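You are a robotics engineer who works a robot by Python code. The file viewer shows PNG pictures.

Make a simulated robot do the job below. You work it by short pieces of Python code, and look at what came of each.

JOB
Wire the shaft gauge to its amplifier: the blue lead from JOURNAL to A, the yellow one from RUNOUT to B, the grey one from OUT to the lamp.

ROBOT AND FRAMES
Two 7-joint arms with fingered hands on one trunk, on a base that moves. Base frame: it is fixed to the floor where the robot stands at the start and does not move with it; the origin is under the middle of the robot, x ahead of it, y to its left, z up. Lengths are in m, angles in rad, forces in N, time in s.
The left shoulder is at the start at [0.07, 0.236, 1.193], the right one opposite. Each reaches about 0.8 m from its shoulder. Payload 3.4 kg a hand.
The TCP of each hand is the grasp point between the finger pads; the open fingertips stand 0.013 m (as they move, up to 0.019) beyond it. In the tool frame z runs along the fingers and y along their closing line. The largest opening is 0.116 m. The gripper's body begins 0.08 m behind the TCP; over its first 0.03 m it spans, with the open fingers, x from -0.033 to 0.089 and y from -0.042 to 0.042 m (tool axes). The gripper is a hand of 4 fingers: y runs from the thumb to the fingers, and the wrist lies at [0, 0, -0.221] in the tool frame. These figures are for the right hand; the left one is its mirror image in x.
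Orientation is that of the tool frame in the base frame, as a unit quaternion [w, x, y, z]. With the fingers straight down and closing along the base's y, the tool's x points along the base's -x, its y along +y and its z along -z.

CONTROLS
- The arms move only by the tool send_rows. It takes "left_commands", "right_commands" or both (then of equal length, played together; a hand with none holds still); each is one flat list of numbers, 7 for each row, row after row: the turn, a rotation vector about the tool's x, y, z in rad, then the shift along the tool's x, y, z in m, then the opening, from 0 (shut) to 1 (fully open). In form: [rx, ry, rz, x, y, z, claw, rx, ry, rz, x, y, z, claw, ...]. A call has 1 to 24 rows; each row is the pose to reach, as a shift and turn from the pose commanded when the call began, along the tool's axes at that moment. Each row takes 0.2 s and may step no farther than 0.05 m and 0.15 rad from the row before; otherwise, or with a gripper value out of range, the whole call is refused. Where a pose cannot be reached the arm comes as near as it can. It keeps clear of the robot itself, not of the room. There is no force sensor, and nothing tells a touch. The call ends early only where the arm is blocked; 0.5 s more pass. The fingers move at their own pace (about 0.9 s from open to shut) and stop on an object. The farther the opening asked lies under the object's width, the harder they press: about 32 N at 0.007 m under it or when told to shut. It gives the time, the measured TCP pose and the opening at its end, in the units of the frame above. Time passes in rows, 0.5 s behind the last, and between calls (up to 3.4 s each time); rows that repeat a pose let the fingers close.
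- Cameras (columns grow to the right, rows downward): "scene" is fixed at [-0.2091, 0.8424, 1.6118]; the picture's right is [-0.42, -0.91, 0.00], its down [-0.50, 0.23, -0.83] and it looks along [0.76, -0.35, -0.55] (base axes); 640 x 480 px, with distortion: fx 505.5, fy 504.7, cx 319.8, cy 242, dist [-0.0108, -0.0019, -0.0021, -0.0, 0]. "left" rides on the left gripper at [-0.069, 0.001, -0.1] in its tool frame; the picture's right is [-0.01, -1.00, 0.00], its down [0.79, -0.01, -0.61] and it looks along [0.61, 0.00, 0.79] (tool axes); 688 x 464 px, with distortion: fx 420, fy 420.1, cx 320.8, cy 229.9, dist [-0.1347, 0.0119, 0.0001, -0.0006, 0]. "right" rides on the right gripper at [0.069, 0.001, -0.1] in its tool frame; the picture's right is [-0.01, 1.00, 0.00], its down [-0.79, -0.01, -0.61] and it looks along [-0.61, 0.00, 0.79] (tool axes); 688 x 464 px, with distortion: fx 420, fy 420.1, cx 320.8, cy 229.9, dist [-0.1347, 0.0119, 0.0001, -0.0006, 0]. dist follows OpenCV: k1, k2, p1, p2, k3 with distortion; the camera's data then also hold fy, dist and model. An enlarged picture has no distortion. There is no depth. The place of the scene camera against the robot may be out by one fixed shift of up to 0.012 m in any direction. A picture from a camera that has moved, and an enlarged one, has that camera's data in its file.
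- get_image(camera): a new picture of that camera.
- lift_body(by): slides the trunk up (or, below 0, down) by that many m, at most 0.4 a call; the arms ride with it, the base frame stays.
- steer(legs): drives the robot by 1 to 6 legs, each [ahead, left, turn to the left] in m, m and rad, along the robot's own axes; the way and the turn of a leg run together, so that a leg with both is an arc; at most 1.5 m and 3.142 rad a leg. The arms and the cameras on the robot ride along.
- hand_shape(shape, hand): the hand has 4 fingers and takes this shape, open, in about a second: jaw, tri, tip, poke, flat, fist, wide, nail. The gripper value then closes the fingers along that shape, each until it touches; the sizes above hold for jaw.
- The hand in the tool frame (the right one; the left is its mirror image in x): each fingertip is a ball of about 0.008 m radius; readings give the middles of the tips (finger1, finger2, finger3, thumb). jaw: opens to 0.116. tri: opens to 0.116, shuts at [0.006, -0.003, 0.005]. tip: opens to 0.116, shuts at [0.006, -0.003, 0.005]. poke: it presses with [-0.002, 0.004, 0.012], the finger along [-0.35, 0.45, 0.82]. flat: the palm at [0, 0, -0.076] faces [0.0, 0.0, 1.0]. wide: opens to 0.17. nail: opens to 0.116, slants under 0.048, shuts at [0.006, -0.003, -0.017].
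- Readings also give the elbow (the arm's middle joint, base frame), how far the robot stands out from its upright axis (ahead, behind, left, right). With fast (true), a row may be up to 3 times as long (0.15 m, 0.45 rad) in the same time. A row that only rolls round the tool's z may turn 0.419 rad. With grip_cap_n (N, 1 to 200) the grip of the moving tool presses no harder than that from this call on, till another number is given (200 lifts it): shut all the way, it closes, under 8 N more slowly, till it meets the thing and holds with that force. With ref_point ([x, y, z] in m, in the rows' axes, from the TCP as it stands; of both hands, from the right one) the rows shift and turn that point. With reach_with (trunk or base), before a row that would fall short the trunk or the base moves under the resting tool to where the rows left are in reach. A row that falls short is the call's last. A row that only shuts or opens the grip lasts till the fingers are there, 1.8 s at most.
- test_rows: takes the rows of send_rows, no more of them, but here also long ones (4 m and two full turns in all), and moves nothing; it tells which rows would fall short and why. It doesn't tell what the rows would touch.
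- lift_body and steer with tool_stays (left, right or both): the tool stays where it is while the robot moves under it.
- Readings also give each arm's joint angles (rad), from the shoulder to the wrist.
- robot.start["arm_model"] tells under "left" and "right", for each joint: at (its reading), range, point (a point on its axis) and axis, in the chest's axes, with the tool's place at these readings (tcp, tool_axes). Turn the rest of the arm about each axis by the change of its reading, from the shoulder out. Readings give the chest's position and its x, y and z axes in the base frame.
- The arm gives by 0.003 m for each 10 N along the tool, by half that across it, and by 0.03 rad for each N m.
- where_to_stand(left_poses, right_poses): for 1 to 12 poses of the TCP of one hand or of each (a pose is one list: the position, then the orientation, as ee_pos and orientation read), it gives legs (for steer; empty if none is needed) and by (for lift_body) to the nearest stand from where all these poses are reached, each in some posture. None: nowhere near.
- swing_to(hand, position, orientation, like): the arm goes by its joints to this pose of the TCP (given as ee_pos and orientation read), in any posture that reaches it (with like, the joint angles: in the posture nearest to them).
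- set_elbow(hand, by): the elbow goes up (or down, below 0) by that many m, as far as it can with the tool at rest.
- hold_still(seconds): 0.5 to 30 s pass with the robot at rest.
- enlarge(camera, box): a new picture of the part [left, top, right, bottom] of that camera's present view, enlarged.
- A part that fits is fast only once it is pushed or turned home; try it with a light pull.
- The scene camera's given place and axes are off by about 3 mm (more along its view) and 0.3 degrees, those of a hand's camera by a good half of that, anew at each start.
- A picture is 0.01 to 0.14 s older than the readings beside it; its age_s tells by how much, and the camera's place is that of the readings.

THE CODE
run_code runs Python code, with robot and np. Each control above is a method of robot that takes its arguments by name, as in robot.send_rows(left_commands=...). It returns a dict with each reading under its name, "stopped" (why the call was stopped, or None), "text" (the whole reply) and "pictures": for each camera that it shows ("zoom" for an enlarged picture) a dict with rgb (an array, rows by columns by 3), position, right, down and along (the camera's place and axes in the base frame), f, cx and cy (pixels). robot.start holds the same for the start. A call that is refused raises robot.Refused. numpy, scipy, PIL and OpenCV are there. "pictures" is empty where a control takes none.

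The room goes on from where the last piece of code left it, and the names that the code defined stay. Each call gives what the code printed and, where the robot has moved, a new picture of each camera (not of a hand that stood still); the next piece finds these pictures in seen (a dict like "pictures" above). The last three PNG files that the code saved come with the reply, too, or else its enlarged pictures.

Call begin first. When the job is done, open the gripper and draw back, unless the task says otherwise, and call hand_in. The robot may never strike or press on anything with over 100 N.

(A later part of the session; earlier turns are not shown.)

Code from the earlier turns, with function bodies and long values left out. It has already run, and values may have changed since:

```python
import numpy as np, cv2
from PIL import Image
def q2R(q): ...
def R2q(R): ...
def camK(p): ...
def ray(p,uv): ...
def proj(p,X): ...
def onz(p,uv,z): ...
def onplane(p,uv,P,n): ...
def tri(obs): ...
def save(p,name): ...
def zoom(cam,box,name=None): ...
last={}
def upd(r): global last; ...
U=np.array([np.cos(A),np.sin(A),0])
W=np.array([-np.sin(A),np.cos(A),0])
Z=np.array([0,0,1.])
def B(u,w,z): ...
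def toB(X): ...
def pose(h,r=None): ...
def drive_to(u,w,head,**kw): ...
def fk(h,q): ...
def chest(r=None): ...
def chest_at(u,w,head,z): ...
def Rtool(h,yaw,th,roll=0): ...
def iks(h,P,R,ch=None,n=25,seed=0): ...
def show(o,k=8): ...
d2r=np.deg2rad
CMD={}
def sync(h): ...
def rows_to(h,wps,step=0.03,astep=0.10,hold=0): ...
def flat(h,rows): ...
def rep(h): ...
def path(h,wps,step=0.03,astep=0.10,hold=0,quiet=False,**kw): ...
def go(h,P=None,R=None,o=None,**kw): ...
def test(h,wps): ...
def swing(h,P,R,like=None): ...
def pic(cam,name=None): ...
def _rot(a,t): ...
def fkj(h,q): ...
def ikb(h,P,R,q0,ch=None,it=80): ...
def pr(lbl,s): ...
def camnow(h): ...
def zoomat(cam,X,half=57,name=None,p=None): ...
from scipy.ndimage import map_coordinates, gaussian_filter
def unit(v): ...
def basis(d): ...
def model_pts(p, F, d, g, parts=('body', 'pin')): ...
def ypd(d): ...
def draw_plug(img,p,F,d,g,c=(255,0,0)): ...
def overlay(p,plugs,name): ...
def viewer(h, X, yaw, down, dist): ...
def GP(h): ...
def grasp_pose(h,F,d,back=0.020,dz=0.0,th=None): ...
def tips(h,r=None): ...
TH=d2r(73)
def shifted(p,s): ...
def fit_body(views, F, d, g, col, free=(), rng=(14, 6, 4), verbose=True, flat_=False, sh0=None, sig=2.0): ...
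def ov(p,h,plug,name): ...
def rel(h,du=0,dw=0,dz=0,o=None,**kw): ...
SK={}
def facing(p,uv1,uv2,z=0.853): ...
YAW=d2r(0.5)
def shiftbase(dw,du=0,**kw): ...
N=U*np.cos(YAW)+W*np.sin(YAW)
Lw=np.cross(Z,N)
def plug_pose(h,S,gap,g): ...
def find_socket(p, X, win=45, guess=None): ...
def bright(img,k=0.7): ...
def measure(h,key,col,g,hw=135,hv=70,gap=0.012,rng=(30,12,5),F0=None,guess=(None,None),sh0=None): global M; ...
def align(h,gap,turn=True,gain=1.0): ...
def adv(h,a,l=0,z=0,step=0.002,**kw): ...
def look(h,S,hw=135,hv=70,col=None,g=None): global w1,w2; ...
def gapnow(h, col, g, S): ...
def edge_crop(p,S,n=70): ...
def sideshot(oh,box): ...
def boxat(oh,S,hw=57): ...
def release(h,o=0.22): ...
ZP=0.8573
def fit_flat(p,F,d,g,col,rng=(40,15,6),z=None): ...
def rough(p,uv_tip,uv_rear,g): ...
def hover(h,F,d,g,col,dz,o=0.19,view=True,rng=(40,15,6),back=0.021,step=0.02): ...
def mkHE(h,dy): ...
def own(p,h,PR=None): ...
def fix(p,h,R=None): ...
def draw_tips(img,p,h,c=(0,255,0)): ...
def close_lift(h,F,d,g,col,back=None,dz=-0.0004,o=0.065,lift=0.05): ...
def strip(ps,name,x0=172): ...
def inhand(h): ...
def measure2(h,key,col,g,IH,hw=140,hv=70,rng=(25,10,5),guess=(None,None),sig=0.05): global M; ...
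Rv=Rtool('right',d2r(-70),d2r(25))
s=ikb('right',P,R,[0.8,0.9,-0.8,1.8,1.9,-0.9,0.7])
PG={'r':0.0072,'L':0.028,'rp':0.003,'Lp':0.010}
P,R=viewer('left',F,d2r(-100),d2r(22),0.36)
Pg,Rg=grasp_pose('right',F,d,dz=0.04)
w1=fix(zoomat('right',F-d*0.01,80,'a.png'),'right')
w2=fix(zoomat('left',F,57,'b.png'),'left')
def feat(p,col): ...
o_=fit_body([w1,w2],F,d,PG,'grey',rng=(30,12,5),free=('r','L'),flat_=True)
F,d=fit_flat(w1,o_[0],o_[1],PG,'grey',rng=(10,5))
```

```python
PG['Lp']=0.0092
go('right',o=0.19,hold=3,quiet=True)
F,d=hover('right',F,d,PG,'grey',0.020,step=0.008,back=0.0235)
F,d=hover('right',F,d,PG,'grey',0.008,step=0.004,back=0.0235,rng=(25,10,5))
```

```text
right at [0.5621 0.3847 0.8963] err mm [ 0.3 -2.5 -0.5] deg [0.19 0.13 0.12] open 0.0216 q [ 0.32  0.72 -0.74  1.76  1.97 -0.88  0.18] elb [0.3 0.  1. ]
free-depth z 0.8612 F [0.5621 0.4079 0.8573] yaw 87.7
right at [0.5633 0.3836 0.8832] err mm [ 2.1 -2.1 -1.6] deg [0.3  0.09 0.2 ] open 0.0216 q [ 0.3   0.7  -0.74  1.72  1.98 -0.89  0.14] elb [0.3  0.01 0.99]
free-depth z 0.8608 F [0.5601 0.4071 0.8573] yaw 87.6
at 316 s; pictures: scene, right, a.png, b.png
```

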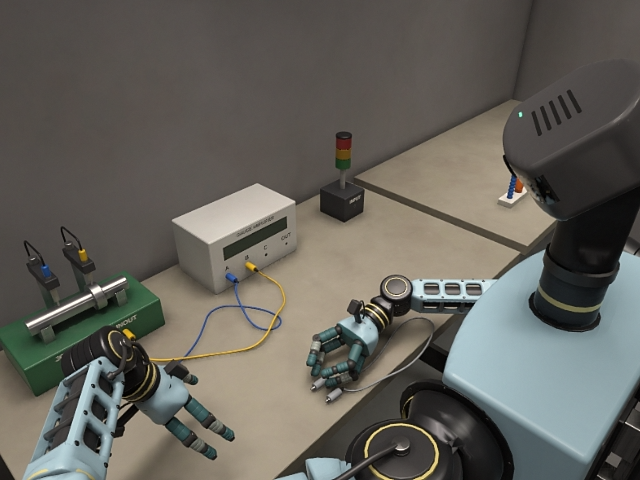

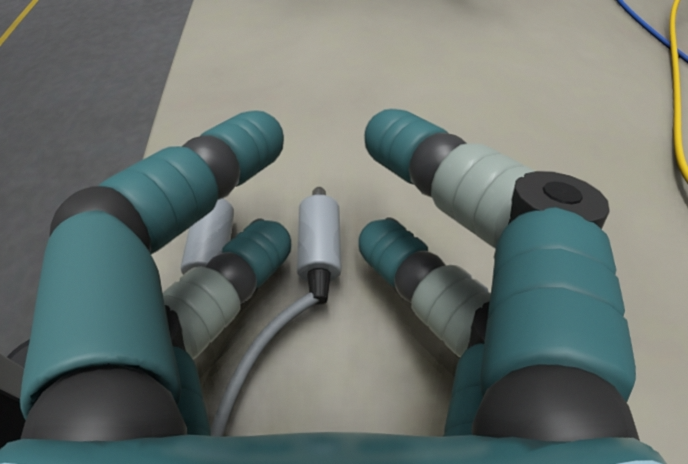

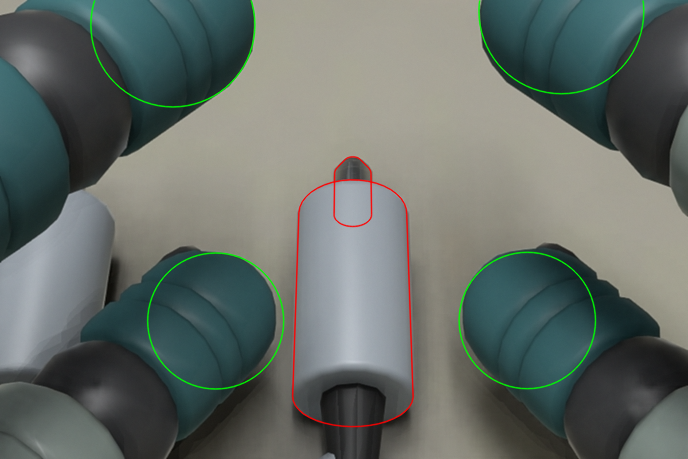

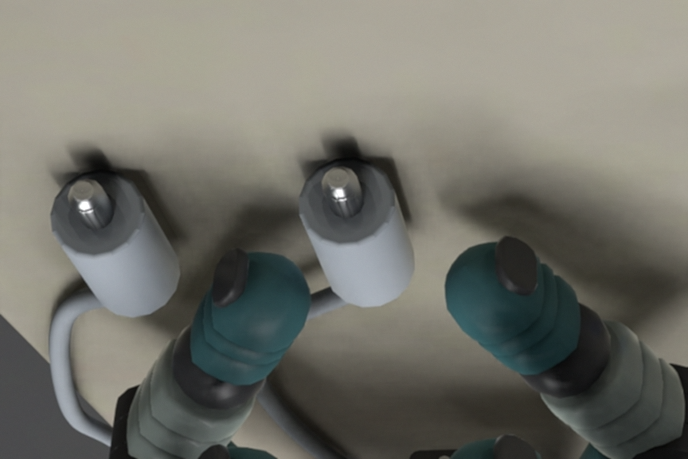

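```python
w=fix(zoomat('right',F-d*0.005,120),'right'); F,d=fit_flat(w,F,d,PG,'grey',rng=(12,6),z=0.8585)
Pg,Rg=grasp_pose('right',F,d,back=0.0228,dz=0.004); go('right',Pg+U*0.0005,Rg,step=0.003)
Pg,Rg=grasp_pose('right',F,d,back=0.0228,dz=0.0); go('right',Pg+U*0.0005,Rg,step=0.002)
w=fix(zoomat('right',F-d*0.005,120),'right'); F2,d2=fit_flat(w,F,d,PG,'grey',rng=(15,6),z=0.8585); ov(w,'right',(F2,d2,PG),'a.png')
zoomat('left',F+Z*0.005,57,'b.png');
```

```text
free-depth z 0.8607 F [0.5601 0.4063 0.8585] yaw 87.6
right at [0.5616 0.3846 0.8821] err mm [ 1.8 -0.1  0.1] deg [0.08 0.14 0.26] open 0.0216 q [ 0.3   0.7  -0.74  1.73  1.97 -0.89  0.14] elb [0.3  0.01 1.  ]
right at [0.5604 0.3851 0.8778] err mm [ 0.7  0.3 -0.2] deg [0.12 0.08 0.33] open 0.0216 q [ 0.29  0.7  -0.74  1.71  1.98 -0.89  0.12] elb [0.3  0.01 0.99]
free-depth z 0.8610 F [0.5609 0.4061 0.8585] yaw 87.6
at 318 s; pictures: scene, right, a.png, b.png
```

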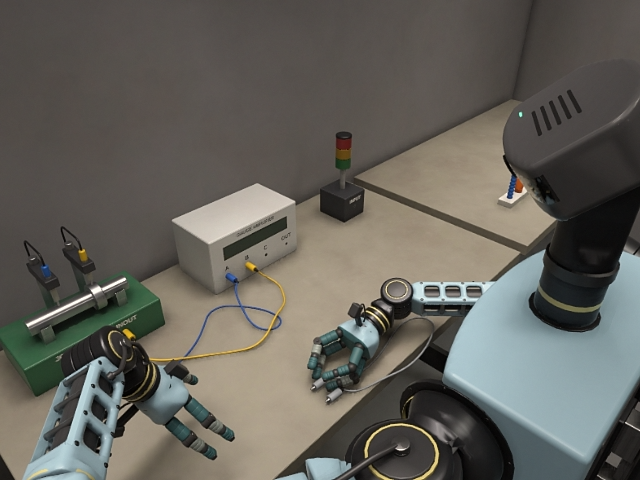

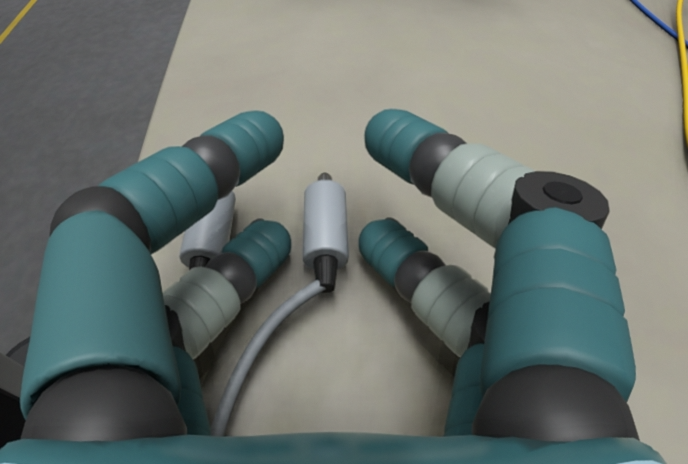

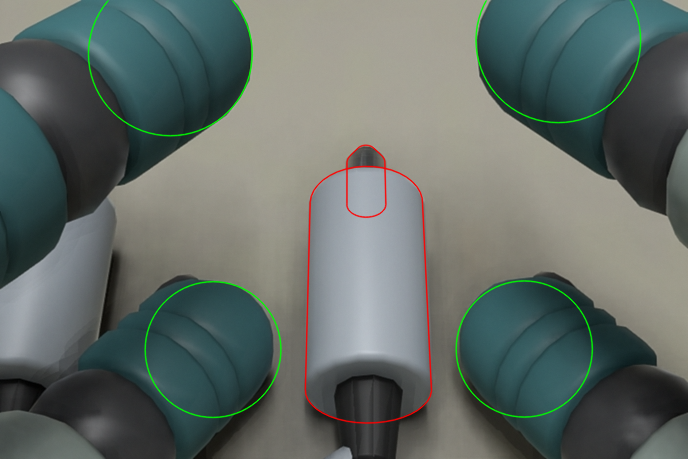

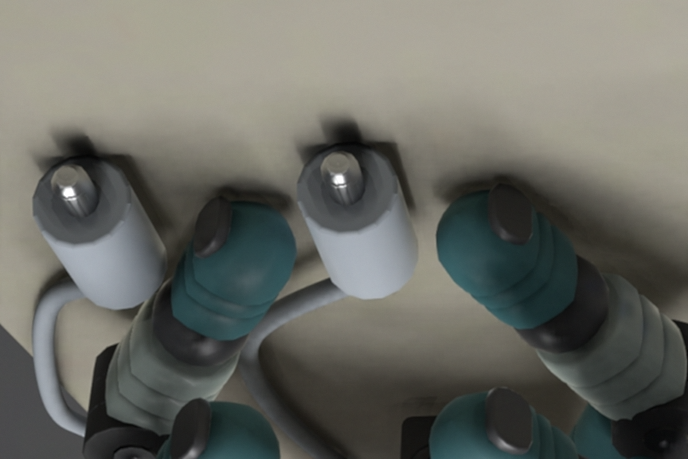

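```python
close_lift('right',F2,d2,PG,'grey',back=0.0228,dz=-0.0005,lift=0.05)
```

```text
right at [0.5606 0.3848 0.8774] err mm [ 0.6  0.3 -0.1] deg [0.12 0.08 0.35] open 0.0216 q [ 0.29  0.7  -0.74  1.71  1.98 -0.89  0.12] elb [0.3  0.01 0.99]
right at [0.5602 0.3838 0.8766] err mm [ 0.2 -0.7 -0.9] deg [0.12 0.08 0.35] open 0.0117 q [ 0.29  0.7  -0.74  1.71  1.98 -0.89  0.12] elb [0.3  0.01 0.99]
right at [0.5592 0.3843 0.9265] err mm [-0.8 -0.3 -1. ] deg [0.12 0.08 0.35] open 0.0117 q [ 0.34  0.76 -0.72  1.85  1.96 -0.88  0.28] elb [ 0.31 -0.01  1.01]
[[0.0195, 0.0037, 0.0003], [-0.019, 0.0115, 0.0042], [-0.0187, -0.0118, 0.0039], [0.0191, -0.0071, 0.001]]
at 327 s; pictures: scene, right, a.png, b.png
```

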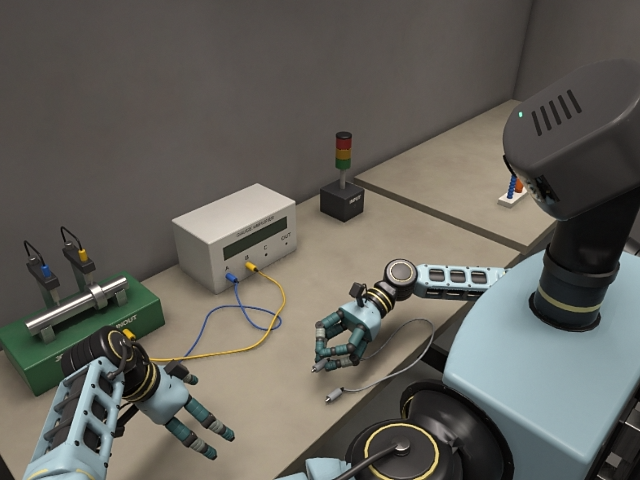

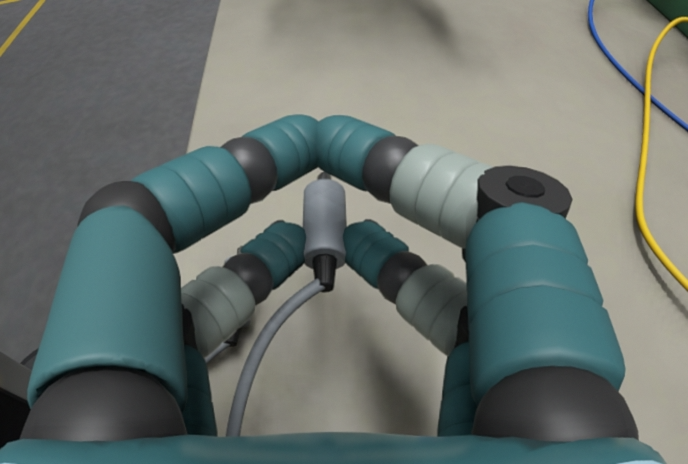

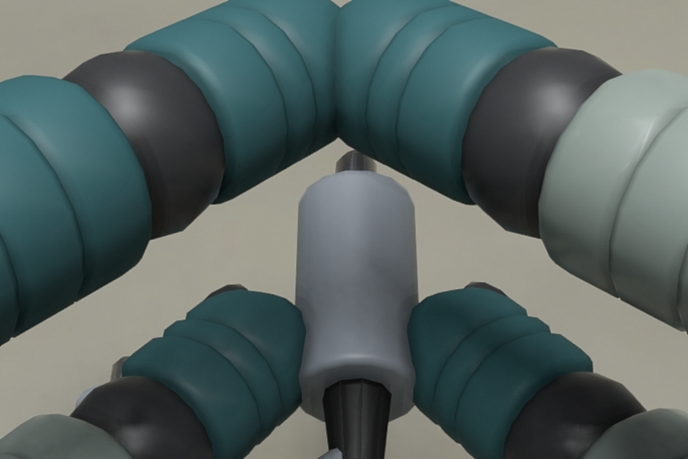

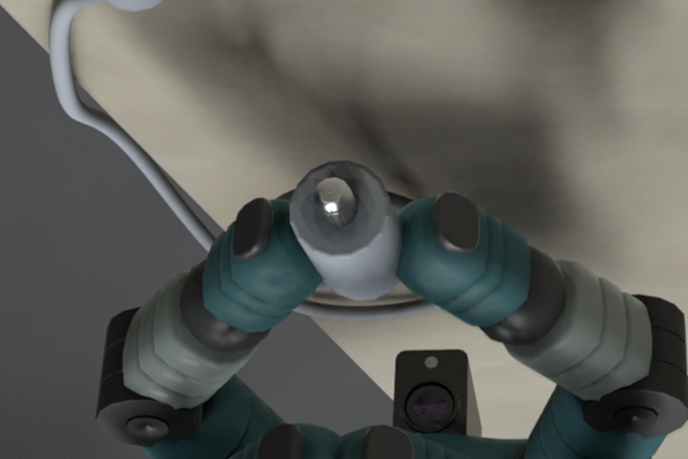

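```python
rel('left',0,0.02,0.14,quiet=True)
path('right',[(B(.64,.36,.96),Rtool('right',d2r(80),TH),0.065),(B(.74,.30,.98),Rtool('right',d2r(55),TH),0.065)],step=0.015,astep=0.08)
```

```text
right at [0.7413 0.2985 0.9793] err mm [ 1.3 -1.5 -0.7] deg [ 0.3   0.18 -0.02] open 0.0117 q [ 0.56  0.78 -0.7   1.66  1.76 -0.56  0.7 ] elb [ 0.35 -0.01  1.03]
at 333 s; pictures: scene, right, left
```

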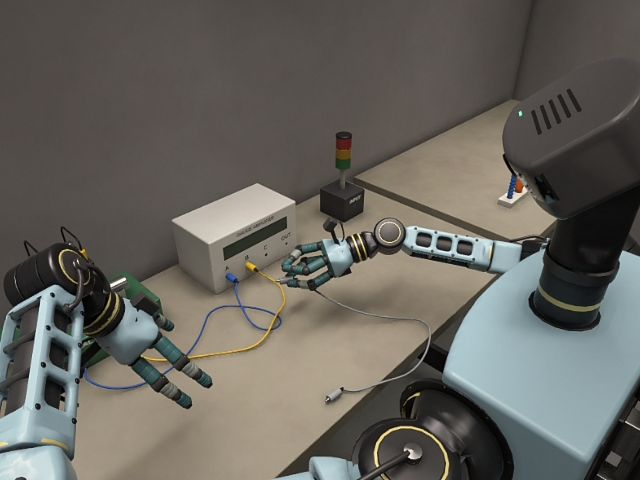

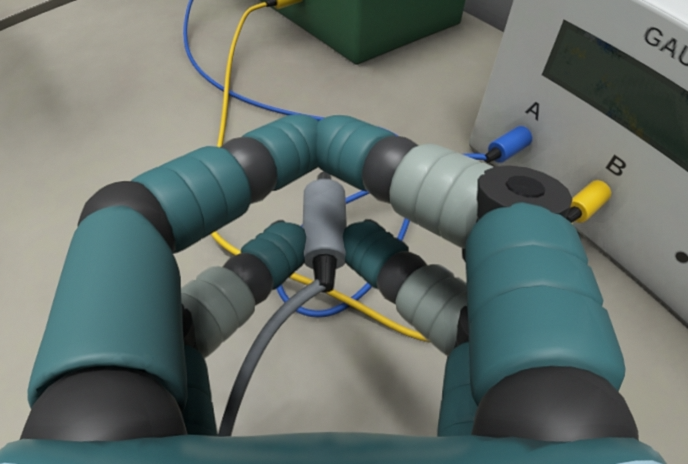

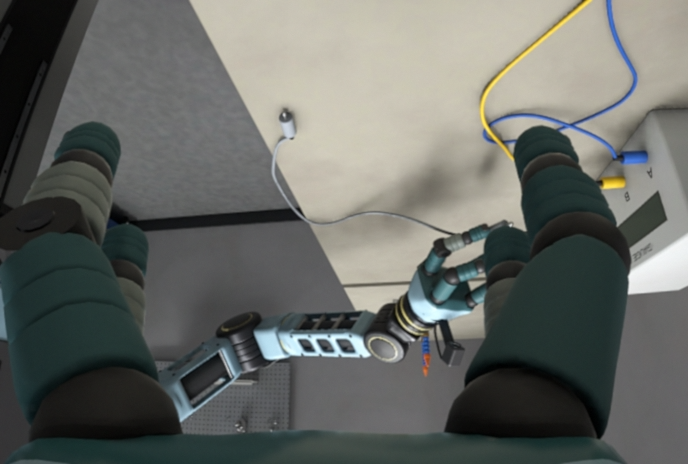

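```python
path('right',[(B(.80,.30,1.0),Rtool('right',d2r(25),TH),0.065),(B(.83,.29,1.0),Rtool('right',YAW,TH),0.065)],step=0.015,astep=0.08)
pic('scene','a.png')
r=drive_to(0.145,0.255,-0.006); sync('left'); sync('right'); rep('right'); rep('left')
print(last['right_fingertips'])
```

```text
right at [0.8313 0.2894 0.9984] err mm [ 1.3 -0.6 -1.6] deg [-0.01  0.06  0.17] open 0.0117 q [ 0.46  0.08 -0.44  1.62 -0.34 -0.86  2.16] elb [0.36 0.16 0.96]
robot at [0.1413 0.2542] -0.0030000000000000027
right at [0.8316 0.1389 0.9976] err mm [0. 0. 0.] deg [0. 0. 0.] open 0.0117 q [ 0.46  0.08 -0.44  1.63 -0.34 -0.86  2.16] elb [0.36 0.01 0.96]
left at [0.603  0.4936 1.0806] err mm [0. 0. 0.] deg [0. 0. 0.] open 0.116 q [ 1.61  1.18 -1.4   1.7  -1.03  1.58  0.41] elb [0.35 0.73 1.21]
[[0.0195, 0.0037, 0.0003], [-0.019, 0.0115, 0.0042], [-0.0187, -0.0118, 0.0039], [0.0191, -0.0071, 0.001]]
at 339 s; pictures: scene, right, left, a.png
```

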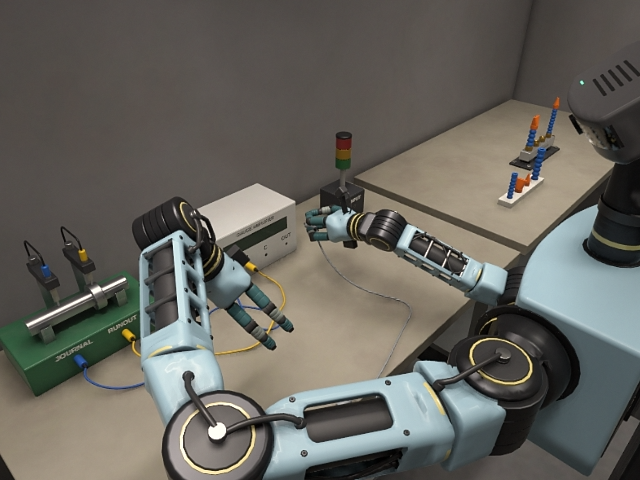

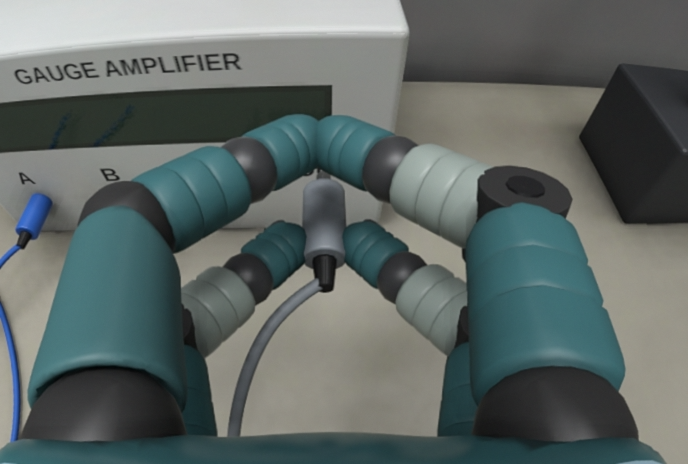

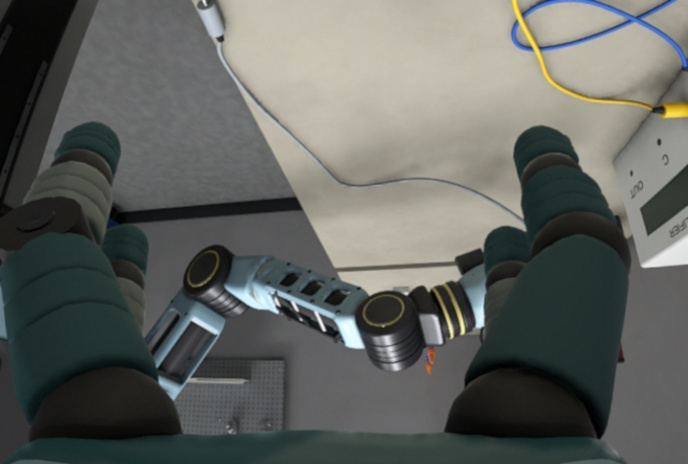

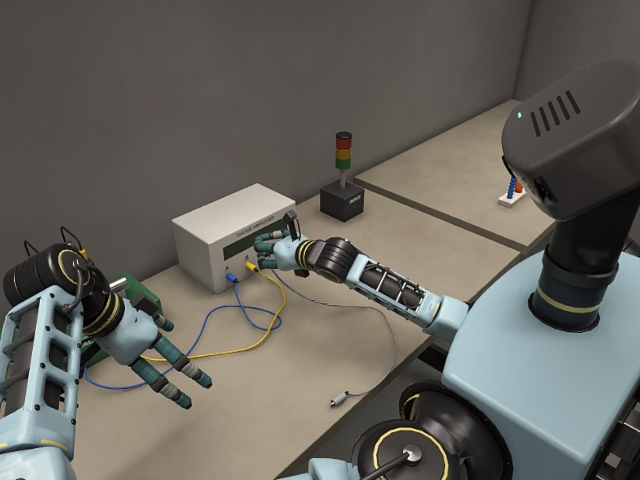

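```python
zl=zoom('left',[150,0,290,94],'a.png')
L_=own(seen['left'],'left')
for k,uv in {'plug mid':(208,16),'rear':(220,40),'c1':(222,57),'c2':(260,105),'c3':(300,142),'c4':(345,184),'c5':(420,180)}.items(): print(k,toB(onz(L_,uv,0.855)))
for uv in [(193,0),(265,135),(335,265)]: print('edge',toB(onz(L_,uv,0.850)))
```

```text
plug mid [0.4945 0.3923 0.855 ]
rear [0.4947 0.3665 0.855 ]
c1 [0.4891 0.3476 0.855 ]
c2 [0.5027 0.2776 0.855 ]
c3 [0.5285 0.2059 0.855 ]
c4 [0.5677 0.0974 0.855 ]
c5 [0.6692 0.0936 0.855 ]
edge [0.4867 0.4057 0.85  ]
edge [0.4902 0.2193 0.85  ]
edge [ 0.5009 -0.2787  0.85  ]
at 339 s; pictures: a.png
```

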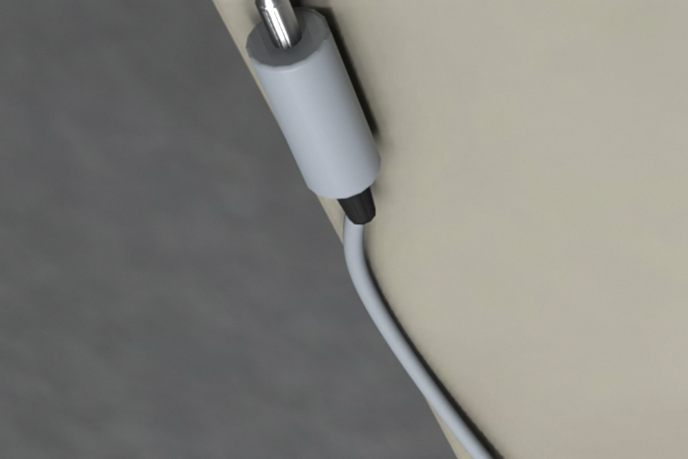

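```python
C=B(.4945,.393,ZP); dfree=W.copy()
RL=Rtool('right',d2r(-90),d2r(15)); GL=np.array([-0.019,0,0.0045])
pr('grip',ikb('left',C-RL@GL,RL,last['left_joint angles']))
go('left',C+Z*0.10-RL@GL,RL,o=0.35,astep=0.08)
go('left',C+Z*0.04-RL@GL,RL,step=0.015,hold=2)
w=fix(zoomat('left',C,110),'left')
Ff,df=fit_flat(w,C+dfree*0.014,dfree,PG,'grey',rng=(40,20,8,5)); ov(w,'left',(Ff,df,PG),'a.png')
```

```text
grip err0.000 m0.27 [ 1.14  1.03 -1.54  2.24 -1.87  1.19  1.21] elb [0.37 0.71 1.13]
left at [0.4947 0.3775 0.9652] err mm [ 0.2  1.7 -1.4] deg [-0.04 -0.08 -0.14] open 0.0393 q [ 1.5   1.07 -1.56  2.34 -1.56  1.31  1.26] elb [0.37 0.72 1.19]
left at [0.4944 0.377  0.9065] err mm [-0.1  1.2 -0.1] deg [-0.11 -0.01 -0.31] open 0.0401 q [ 1.39  1.05 -1.68  2.3  -1.73  1.18  1.24] elb [0.38 0.71 1.17]
free-depth z 0.8570 F [0.4978 0.4054 0.8573] yaw 87.3
at 342 s; pictures: scene, left, a.png
```

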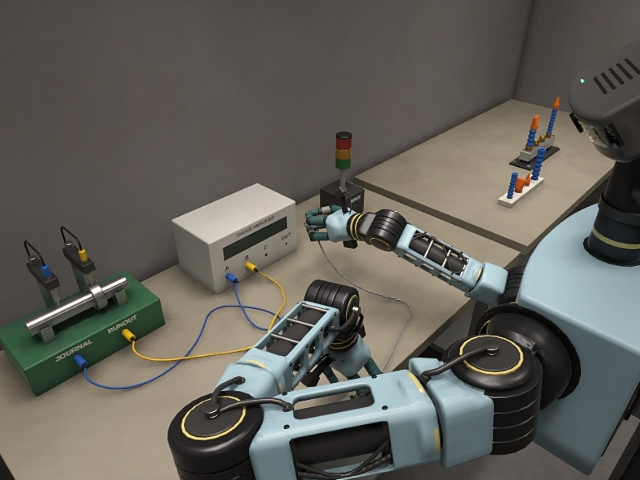

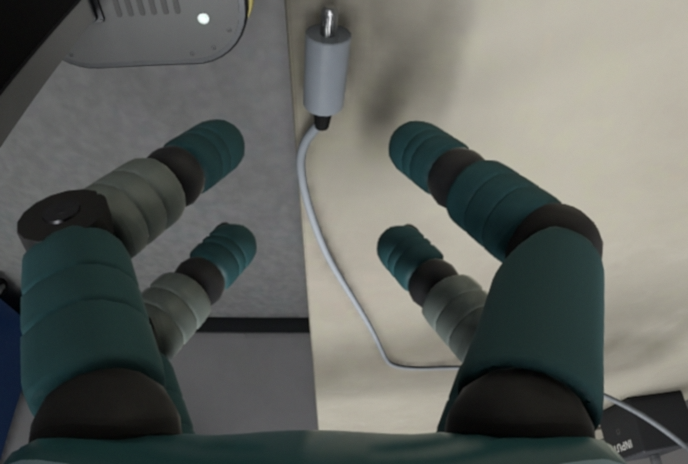

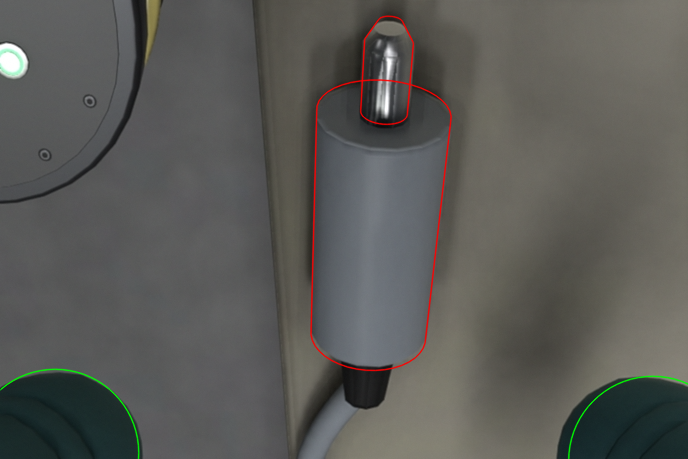

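```python
C=Ff-df*0.014
RL=Rtool('right',d2r(ypd(df)[0]-180),d2r(15))
go('left',C+U*0.001+Z*0.02-RL@GL,RL,o=0.28,step=0.008,hold=2)
go('left',C+U*0.001+Z*0.0015-RL@GL,RL,step=0.004)
w=fix(zoomat('left',C,120),'left')
Ff,df=fit_flat(w,Ff,df,PG,'grey',rng=(30,12,5)); ov(w,'left',(Ff,df,PG),'a.png')
print('plug centre - tips',toB(Ff-df*0.014-(CMD['left'][0]+RL@GL))*1e3)
```

```text
left at [0.4959 0.3765 0.8862] err mm [-1.5  2.3 -0.4] deg [ 0.19  0.01 -0.16] open 0.0325 q [ 1.36  1.02 -1.7   2.25 -1.76  1.16  1.19] elb [0.38 0.7  1.16]
left at [0.4965 0.3748 0.8694] err mm [-0.8  0.6  1.3] deg [ 0.1  -0.06 -0.15] open 0.032 q [ 1.32  1.01 -1.72  2.23 -1.81  1.13  1.19] elb [0.38 0.7  1.16]
free-depth z 0.8546 F [0.4992 0.4087 0.8573] yaw 87.1
plug centre - tips [ 0.362   3.3043 -1.5   ]
at 345 s; pictures: scene, left, a.png
```

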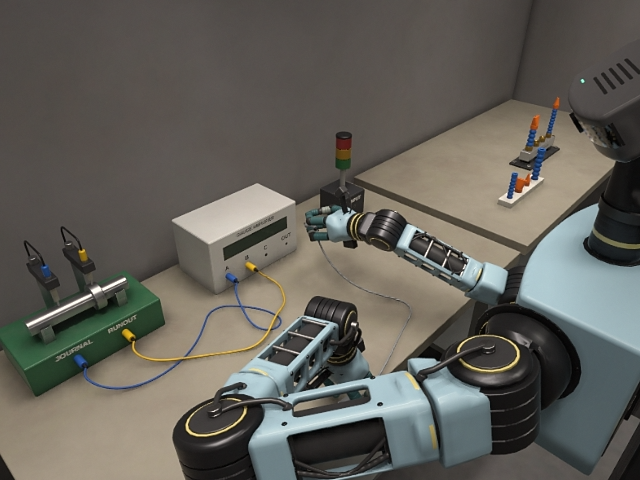

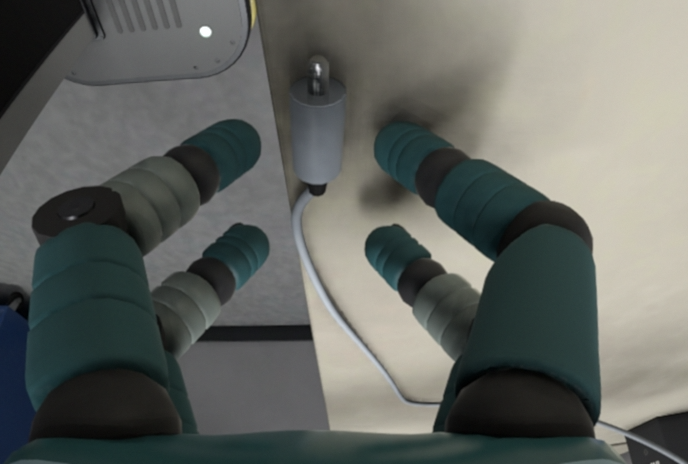

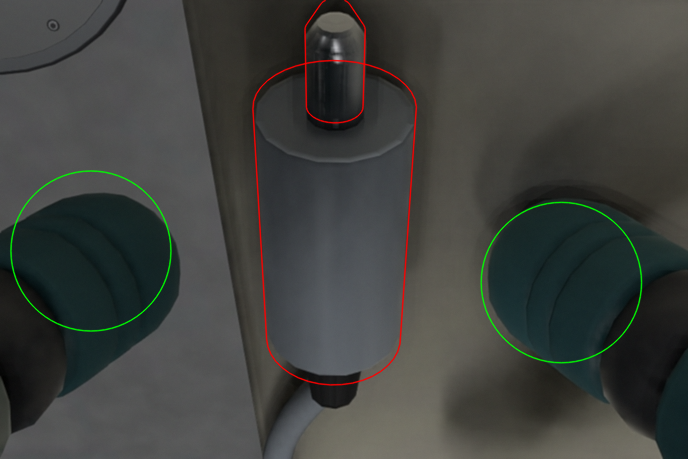

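```python
rel('left',0.001,0,-0.003,step=0.0015)
go('left',o=0.16,quiet=True); go('left',o=0.08,hold=2)
print(last['left_fingertips']); zoomat('left',C,140,'a.png')
rel('left',0.004,0,0.006,step=0.003)
print(last['left_fingertips'])
```

```text
left at [0.4971 0.375  0.8687] err mm [-1.2  0.8  3.6] deg [ 0.3  -0.33 -0.05] open 0.0314 q [ 1.32  1.   -1.72  2.22 -1.82  1.13  1.19] elb [0.39 0.7  1.15]
left at [0.4967 0.3748 0.8663] err mm [-1.6  0.6  1.2] deg [ 0.23  0.18 -0.02] open 0.0168 q [ 1.31  1.   -1.72  2.22 -1.81  1.13  1.19] elb [0.38 0.71 1.15]
[[-0.0184, 0.0125, 0.0027], [0.0188, 0.0035, 0.0007], [0.0195, -0.0055, 0.0001], [-0.0175, -0.0107, 0.001]]
left at [0.5021 0.3758 0.8703] err mm [-0.2  1.6 -0.8] deg [ 0.14  0.12 -0.01] open 0.0142 q [ 1.32  1.   -1.71  2.21 -1.79  1.13  1.18] elb [0.38 0.7  1.15]
[[-0.0182, 0.0137, 0.0045], [0.0188, 0.0049, 0.0001], [0.019, -0.0059, 0.0001], [-0.0189, -0.0098, 0.0026]]
at 349 s; pictures: scene, left, a.png
```

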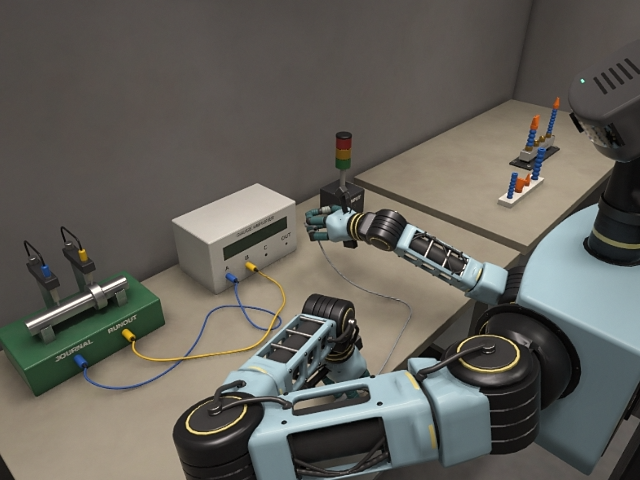

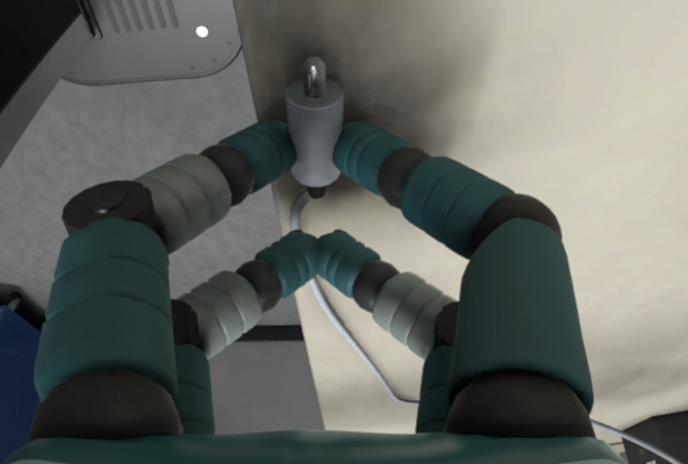

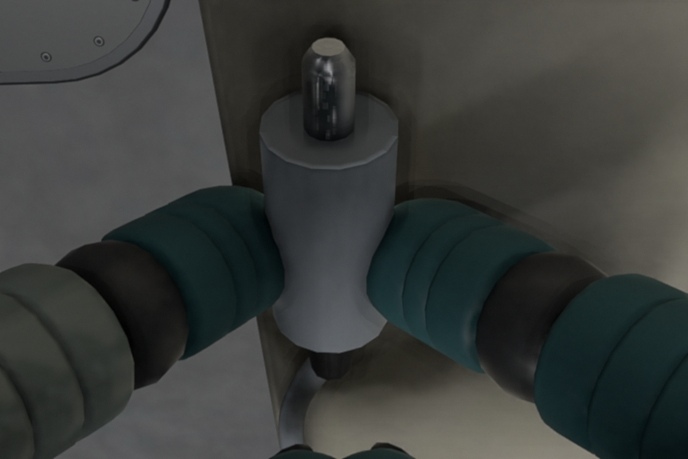

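```python
P0,R0=CMD['left']
path('left',[(P0+B(0.02,0,0.008),R0,0.08),(P0+B(0.10,-0.005,0.008),R0,0.08),(P0+B(0.10,-0.005,-0.0045),R0,0.08)],step=0.008)
pic('left','a.png')
go('left',o=0.16,hold=1,quiet=True); go('left',o=0.28,hold=1,quiet=True)
rel('left',0,0,0.05,step=0.01)
```

```text
left at [0.6022 0.3715 0.8679] err mm [-0.1  2.3  1.3] deg [ 0.21  0.01 -0.09] open 0.0139 q [ 1.34  0.8  -1.66  1.79 -1.63  1.16  0.93] elb [0.42 0.66 1.15]
left at [0.6021 0.3709 0.9182] err mm [-0.2  1.7  1.6] deg [ 0.11 -0.05 -0.08] open 0.0323 q [ 1.42  0.83 -1.6   1.85 -1.56  1.25  0.95] elb [0.42 0.67 1.17]
at 358 s; pictures: scene, left, a.png
```

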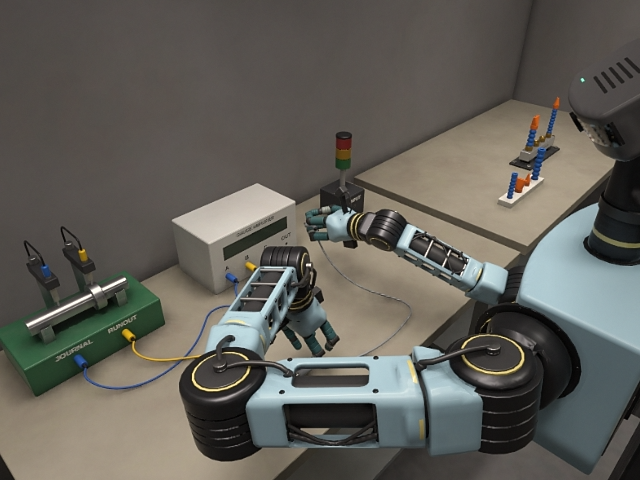

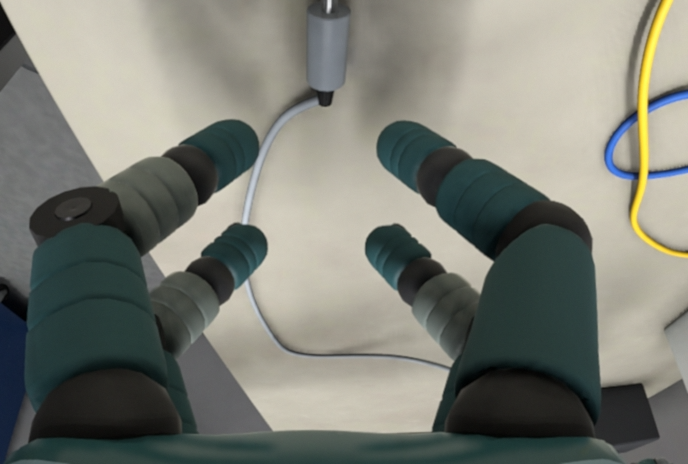

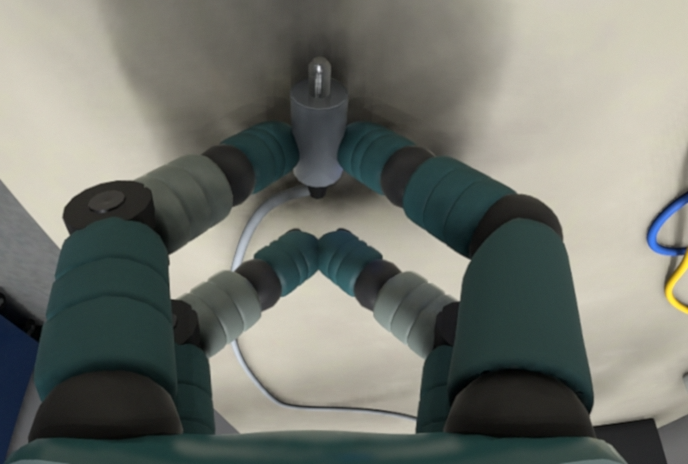

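```python
SK['OUT']=B(0.9255,0.144,0.8905)
rel('left',0,0.0,0.08,o=1.0,quiet=True)
r=drive_to(0.165,0.255,-0.003); sync('left'); sync('right'); rep('right'); rep('left')
P,R=viewer('left',SK['OUT']-U*0.015,d2r(-60),d2r(22),0.33); print(toB(P))
path('left',[(P+B(-0.04,0.02,0.06),R,1.0),(P,R,1.0)],astep=0.08)
Pi,Ri=plug_pose('right',SK['OUT'],0.035,PG)
path('right',[(Pi+Z*0.03,Ri,0.065),(Pi,Ri,0.065)],step=0.012)
print(last['right_fingertips'])
look('right',SK['OUT'])
```

```text
robot at [0.1696 0.2502] -0.006000000000000005
right at [0.8555 0.1394 0.997 ] err mm [0. 0. 0.] deg [0. 0. 0.] open 0.0117 q [ 0.45  0.08 -0.44  1.62 -0.34 -0.86  2.16] elb [0.38 0.01 0.96]
left at [0.6267 0.3703 0.999 ] err mm [0. 0. 0.] deg [0. 0. 0.] open 0.1158 q [ 1.57  0.83 -1.53  1.87 -1.42  1.4   0.98] elb [0.45 0.68 1.2 ]
[0.8134 0.3142 0.9626]
left at [0.8133 0.3134 0.9635] err mm [-0.1 -0.8  0.9] deg [-0.09  0.24 -0.1 ] open 0.1158 q [ 1.44  0.44 -1.48  1.12 -1.49  1.06  1.14] elb [0.5  0.58 1.17]
right at [0.8606 0.1422 0.9104] err mm [-0.8 -1.2  1.3] deg [0.05 0.04 0.08] open 0.0117 q [ 0.38  0.02 -0.42  1.4  -0.54 -0.61  2.31] elb [0.37 0.02 0.95]
[[0.0195, 0.0037, 0.0003], [-0.019, 0.0115, 0.0042], [-0.0187, -0.0118, 0.0039], [0.0191, -0.0071, 0.001]]
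[[0.0195, 0.0037, 0.0003], [-0.019, 0.0115, 0.0042], [-0.0187, -0.0118, 0.0039], [0.0191, -0.0071, 0.001]]
at 365 s; pictures: scene, right, left, a.png, b.png
```

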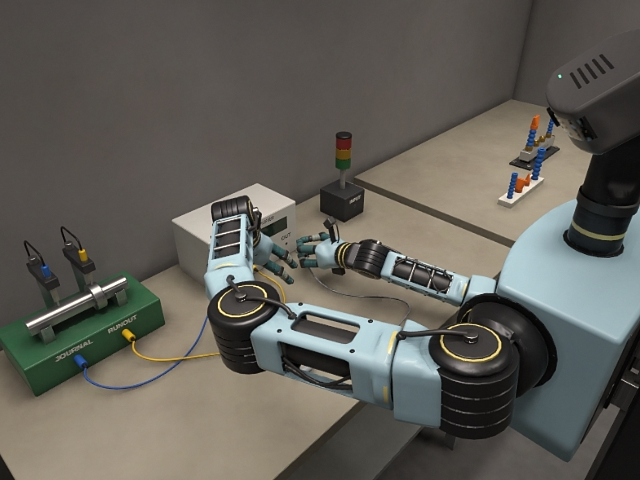

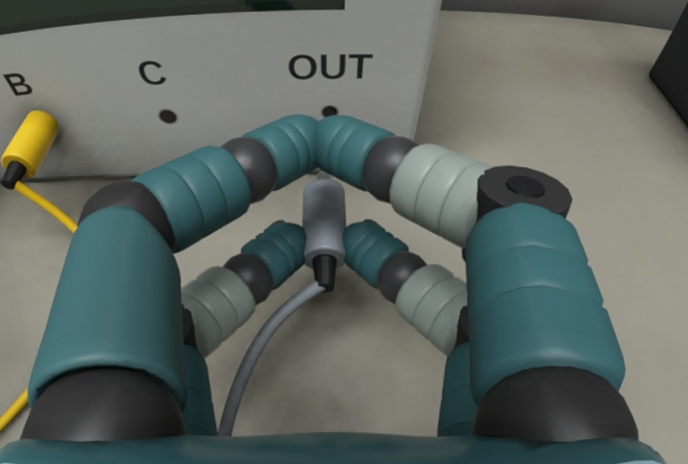

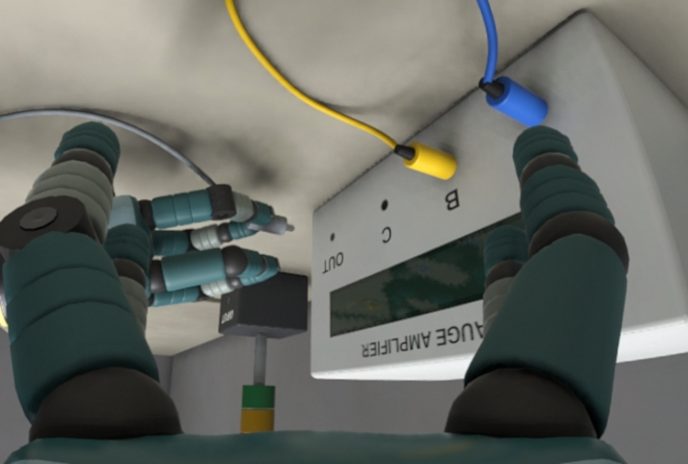

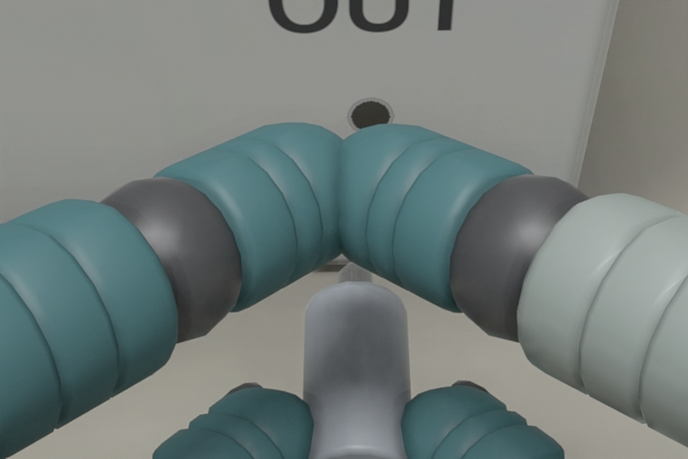

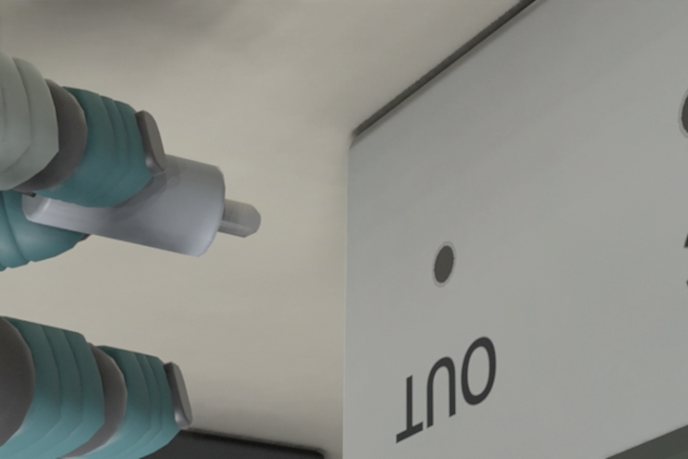

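```python
def feat(p,col):
    im=p['rgb'].astype(float); R_,G_,B_=im[...,0],im[...,1],im[...,2]; s=im.sum(2)+30
    if col=='blue': f=np.clip((B_-G_)/s,0.02,0.16)*2.5
    elif col=='yellow': f=np.clip(((R_+G_)/2-B_)/s,0.08,0.3)*2
    else:
        im=cv2.GaussianBlur(im,(0,0),1.0); R_,G_,B_=im[...,0],im[...,1],im[...,2]; s=im.sum(2)+30
        f=np.clip((B_-R_)/s,-0.02,0.03)*9-np.clip((G_-R_)/s-0.03,0,0.05)*14
    return gaussian_filter(f,0.8)
SKR=0.0029
adv('right',-0.005,step=0.005)
IH=(np.array([-0.012,0,0.0255]),np.array([np.cos(TH),0,np.sin(TH)]))
measure2('right','OUT','grey',PG,IH,hw=170,hv=80,rng=(30,12,5));
```

```text
right at [0.8552 0.1429 0.91  ] err mm [-1.2 -0.5  0.9] deg [-0.01  0.22  0.01] open 0.0117 q [ 0.36  0.03 -0.42  1.42 -0.54 -0.61  2.31] elb [0.36 0.02 0.95]
F [0.8779 0.1439 0.8911] yaw 1.0 pitch 0.4 {'r': np.float64(0.00688), 'L': np.float64(0.02863)} med res px 0.51 shift mm [array([-0., -0., -0.])]
socket [0.9281 0.1408 0.8901] [0.0006, 0.0006] | socket - tip mm: along 41.1 left -3.6 up -1.1
at 366 s; pictures: scene, right, a.png, b.png
```

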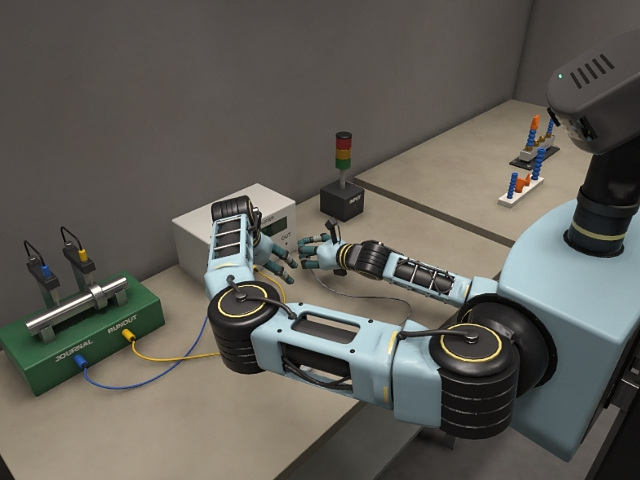

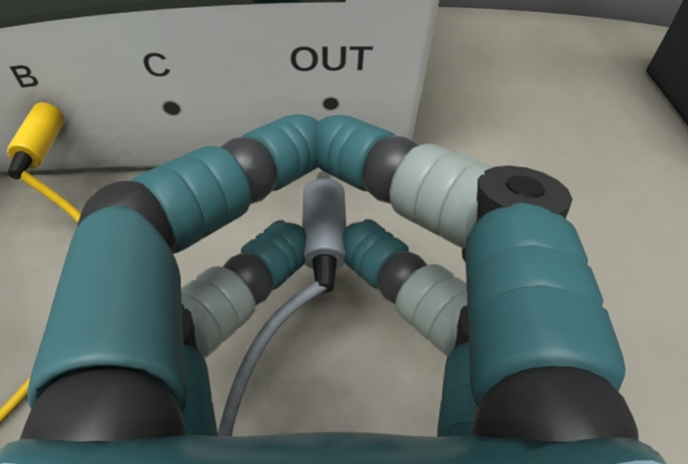

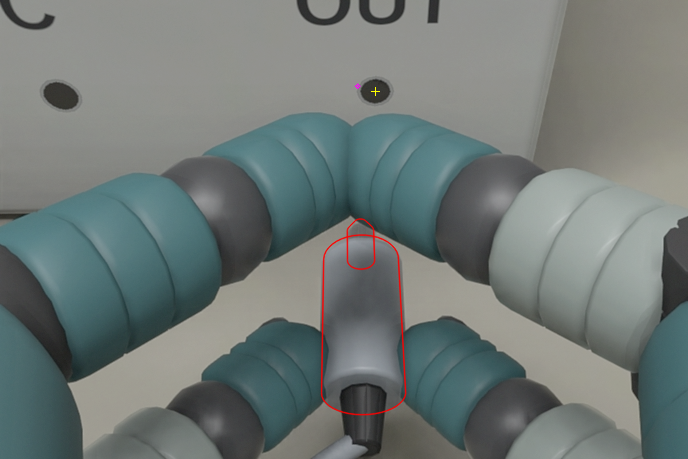

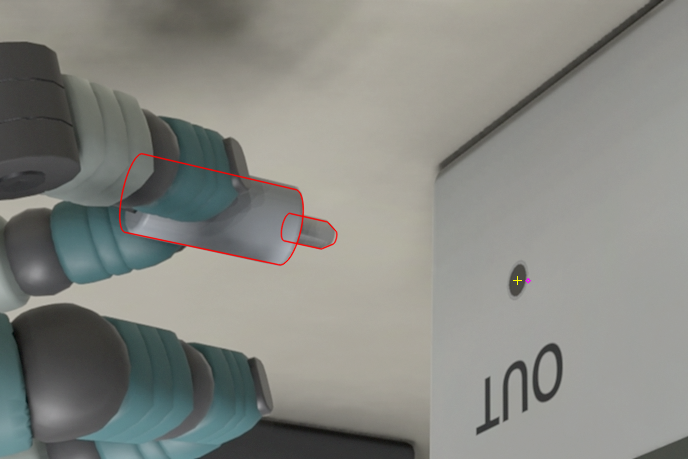

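```python
SK['OUT']=M['S'].copy(); IH=inhand('right')
def rect(p,S,lr=(-0.03,0.03),zr=(0.008,0.034),res=0.0001):
    l=np.arange(lr[1],lr[0],-res); z=np.arange(zr[1],zr[0],-res)
    G=S+l[None,:,None]*Lw+z[:,None,None]*Z
    uv=proj(p,G.reshape(-1,3)).reshape(len(z),len(l),2).astype(np.float32)
    return cv2.remap(p['rgb'],uv[...,0],uv[...,1],cv2.INTER_CUBIC)
def mk_template(h,S,zr=(0.012,0.031),lr=(-0.024,0.024)):
    p=fix(zoomat(h,S+Z*0.012,90),h); s=find_socket(p,S,win=30); S1=onplane(p,s,S,N)
    return rect(p,S1,lr,zr),zr,lr
def by_template(h,S,TP):
    T_,zr,lr=TP; m=0.005
    p=fix(zoomat(h,S+Z*0.012,90),h)
    I=rect(p,S,(lr[0]-m,lr[1]+m),(zr[0]-m,zr[1]+m))
    g=lambda a: cv2.GaussianBlur(a[...,0].astype(np.float32),(0,0),2)
    r=cv2.matchTemplate(g(I),g(T_),cv2.TM_CCOEFF_NORMED); y,x=np.unravel_index(r.argmax(),r.shape)
    print('match %.2f'%r.max(),end=' ')
    Image.fromarray(bright(np.vstack([T_,I[y:y+T_.shape[0],x:x+T_.shape[1]]]))).save('c.png')
    return S-Lw*(x*1e-4-m)-Z*(y*1e-4-m)
TP=mk_template('right',SK['OUT'])
def measure3(h,key,col,g,IH,TP,hw=140,hv=65,rng=(20,10,5),guess=None,fit=True):
    global M
    oh='left' if h=='right' else 'right'
    P0,R0=CMD[h]; F=P0+R0@IH[0]; d=R0@IH[1]
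    S=SK[key]; C=(F-d*g['L']+S)/2
    S1=by_template(h,S,TP)
    w1=fix(zoomat(h,C-d*0.003,hw),h); w2=fix(zoomat(oh,C,hv),oh)
    s1=proj(w1,S1); s2=find_socket(w2,S,guess=guess)
    X,e=tri([(w1,s1),(w2,s2)])
    o1,v1_=ray(w1,s1); X1=o1+v1_*((X-o1)@v1_); o2,v2_=ray(w2,s2); X2=o2+v2_*((X1-o2)@v2_)
    w2=shifted(w2,X1-X2); g2=g
    if fit: F,d,g2,sh=fit_body([w1,w2],F,d,g,col,rng=rng,sig=0.05,free=('r','L'))
    T=F+d*g['Lp']; off=X1-T
    print('socket',toB(X1),e,'| socket - tip mm: along %.1f left %.1f up %.1f'%(off@N*1e3,off@Lw*1e3,off[2]*1e3))
    for p,s_,n in((w1,s1,'a.png'),(w2,s2,'b.png')):
        img=bright(p['rgb']); draw_plug(img,p,F,d,g2); cv2.drawMarker(img,(int(round(s_[0])),int(round(s_[1]))),(255,255,0),cv2.MARKER_CROSS,9,1)
        e_=proj(p,F+d*((X1-F)@N)/(d@N)); cv2.circle(img,(int(e_[0]*16),int(e_[1]*16)),32,(255,0,255),1,cv2.LINE_AA,4)
        Image.fromarray(img).save(n)
    M=dict(F=F,d=d,S=X1,T=T,w1=w1,w2=w2,s1=s1,s2=s2,P=P0,R=R0); return M
align('right',0.014)
measure3('right','OUT','grey',PG,IH,TP);
```

```text
right at [0.8831 0.1395 0.909 ] err mm [-0.5 -0.8  0.7] deg [-0.01 -0.25 -0.13] open 0.0117 q [ 0.46  0.01 -0.42  1.27 -0.56 -0.57  2.35] elb [0.39 0.03 0.97]
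match 0.86 F [0.9048 0.1406 0.8901] yaw 0.6 pitch 0.8 {'r': np.float64(0.0071), 'L': np.float64(0.02832)} med res px 0.40 shift mm [array([-0., -0., -0.])]
socket [0.9276 0.1408 0.8898] [0.0003, 0.0003] | socket - tip mm: along 13.6 left -0.0 up -0.4
at 368 s; pictures: scene, right, c.png, a.png, b.png
```

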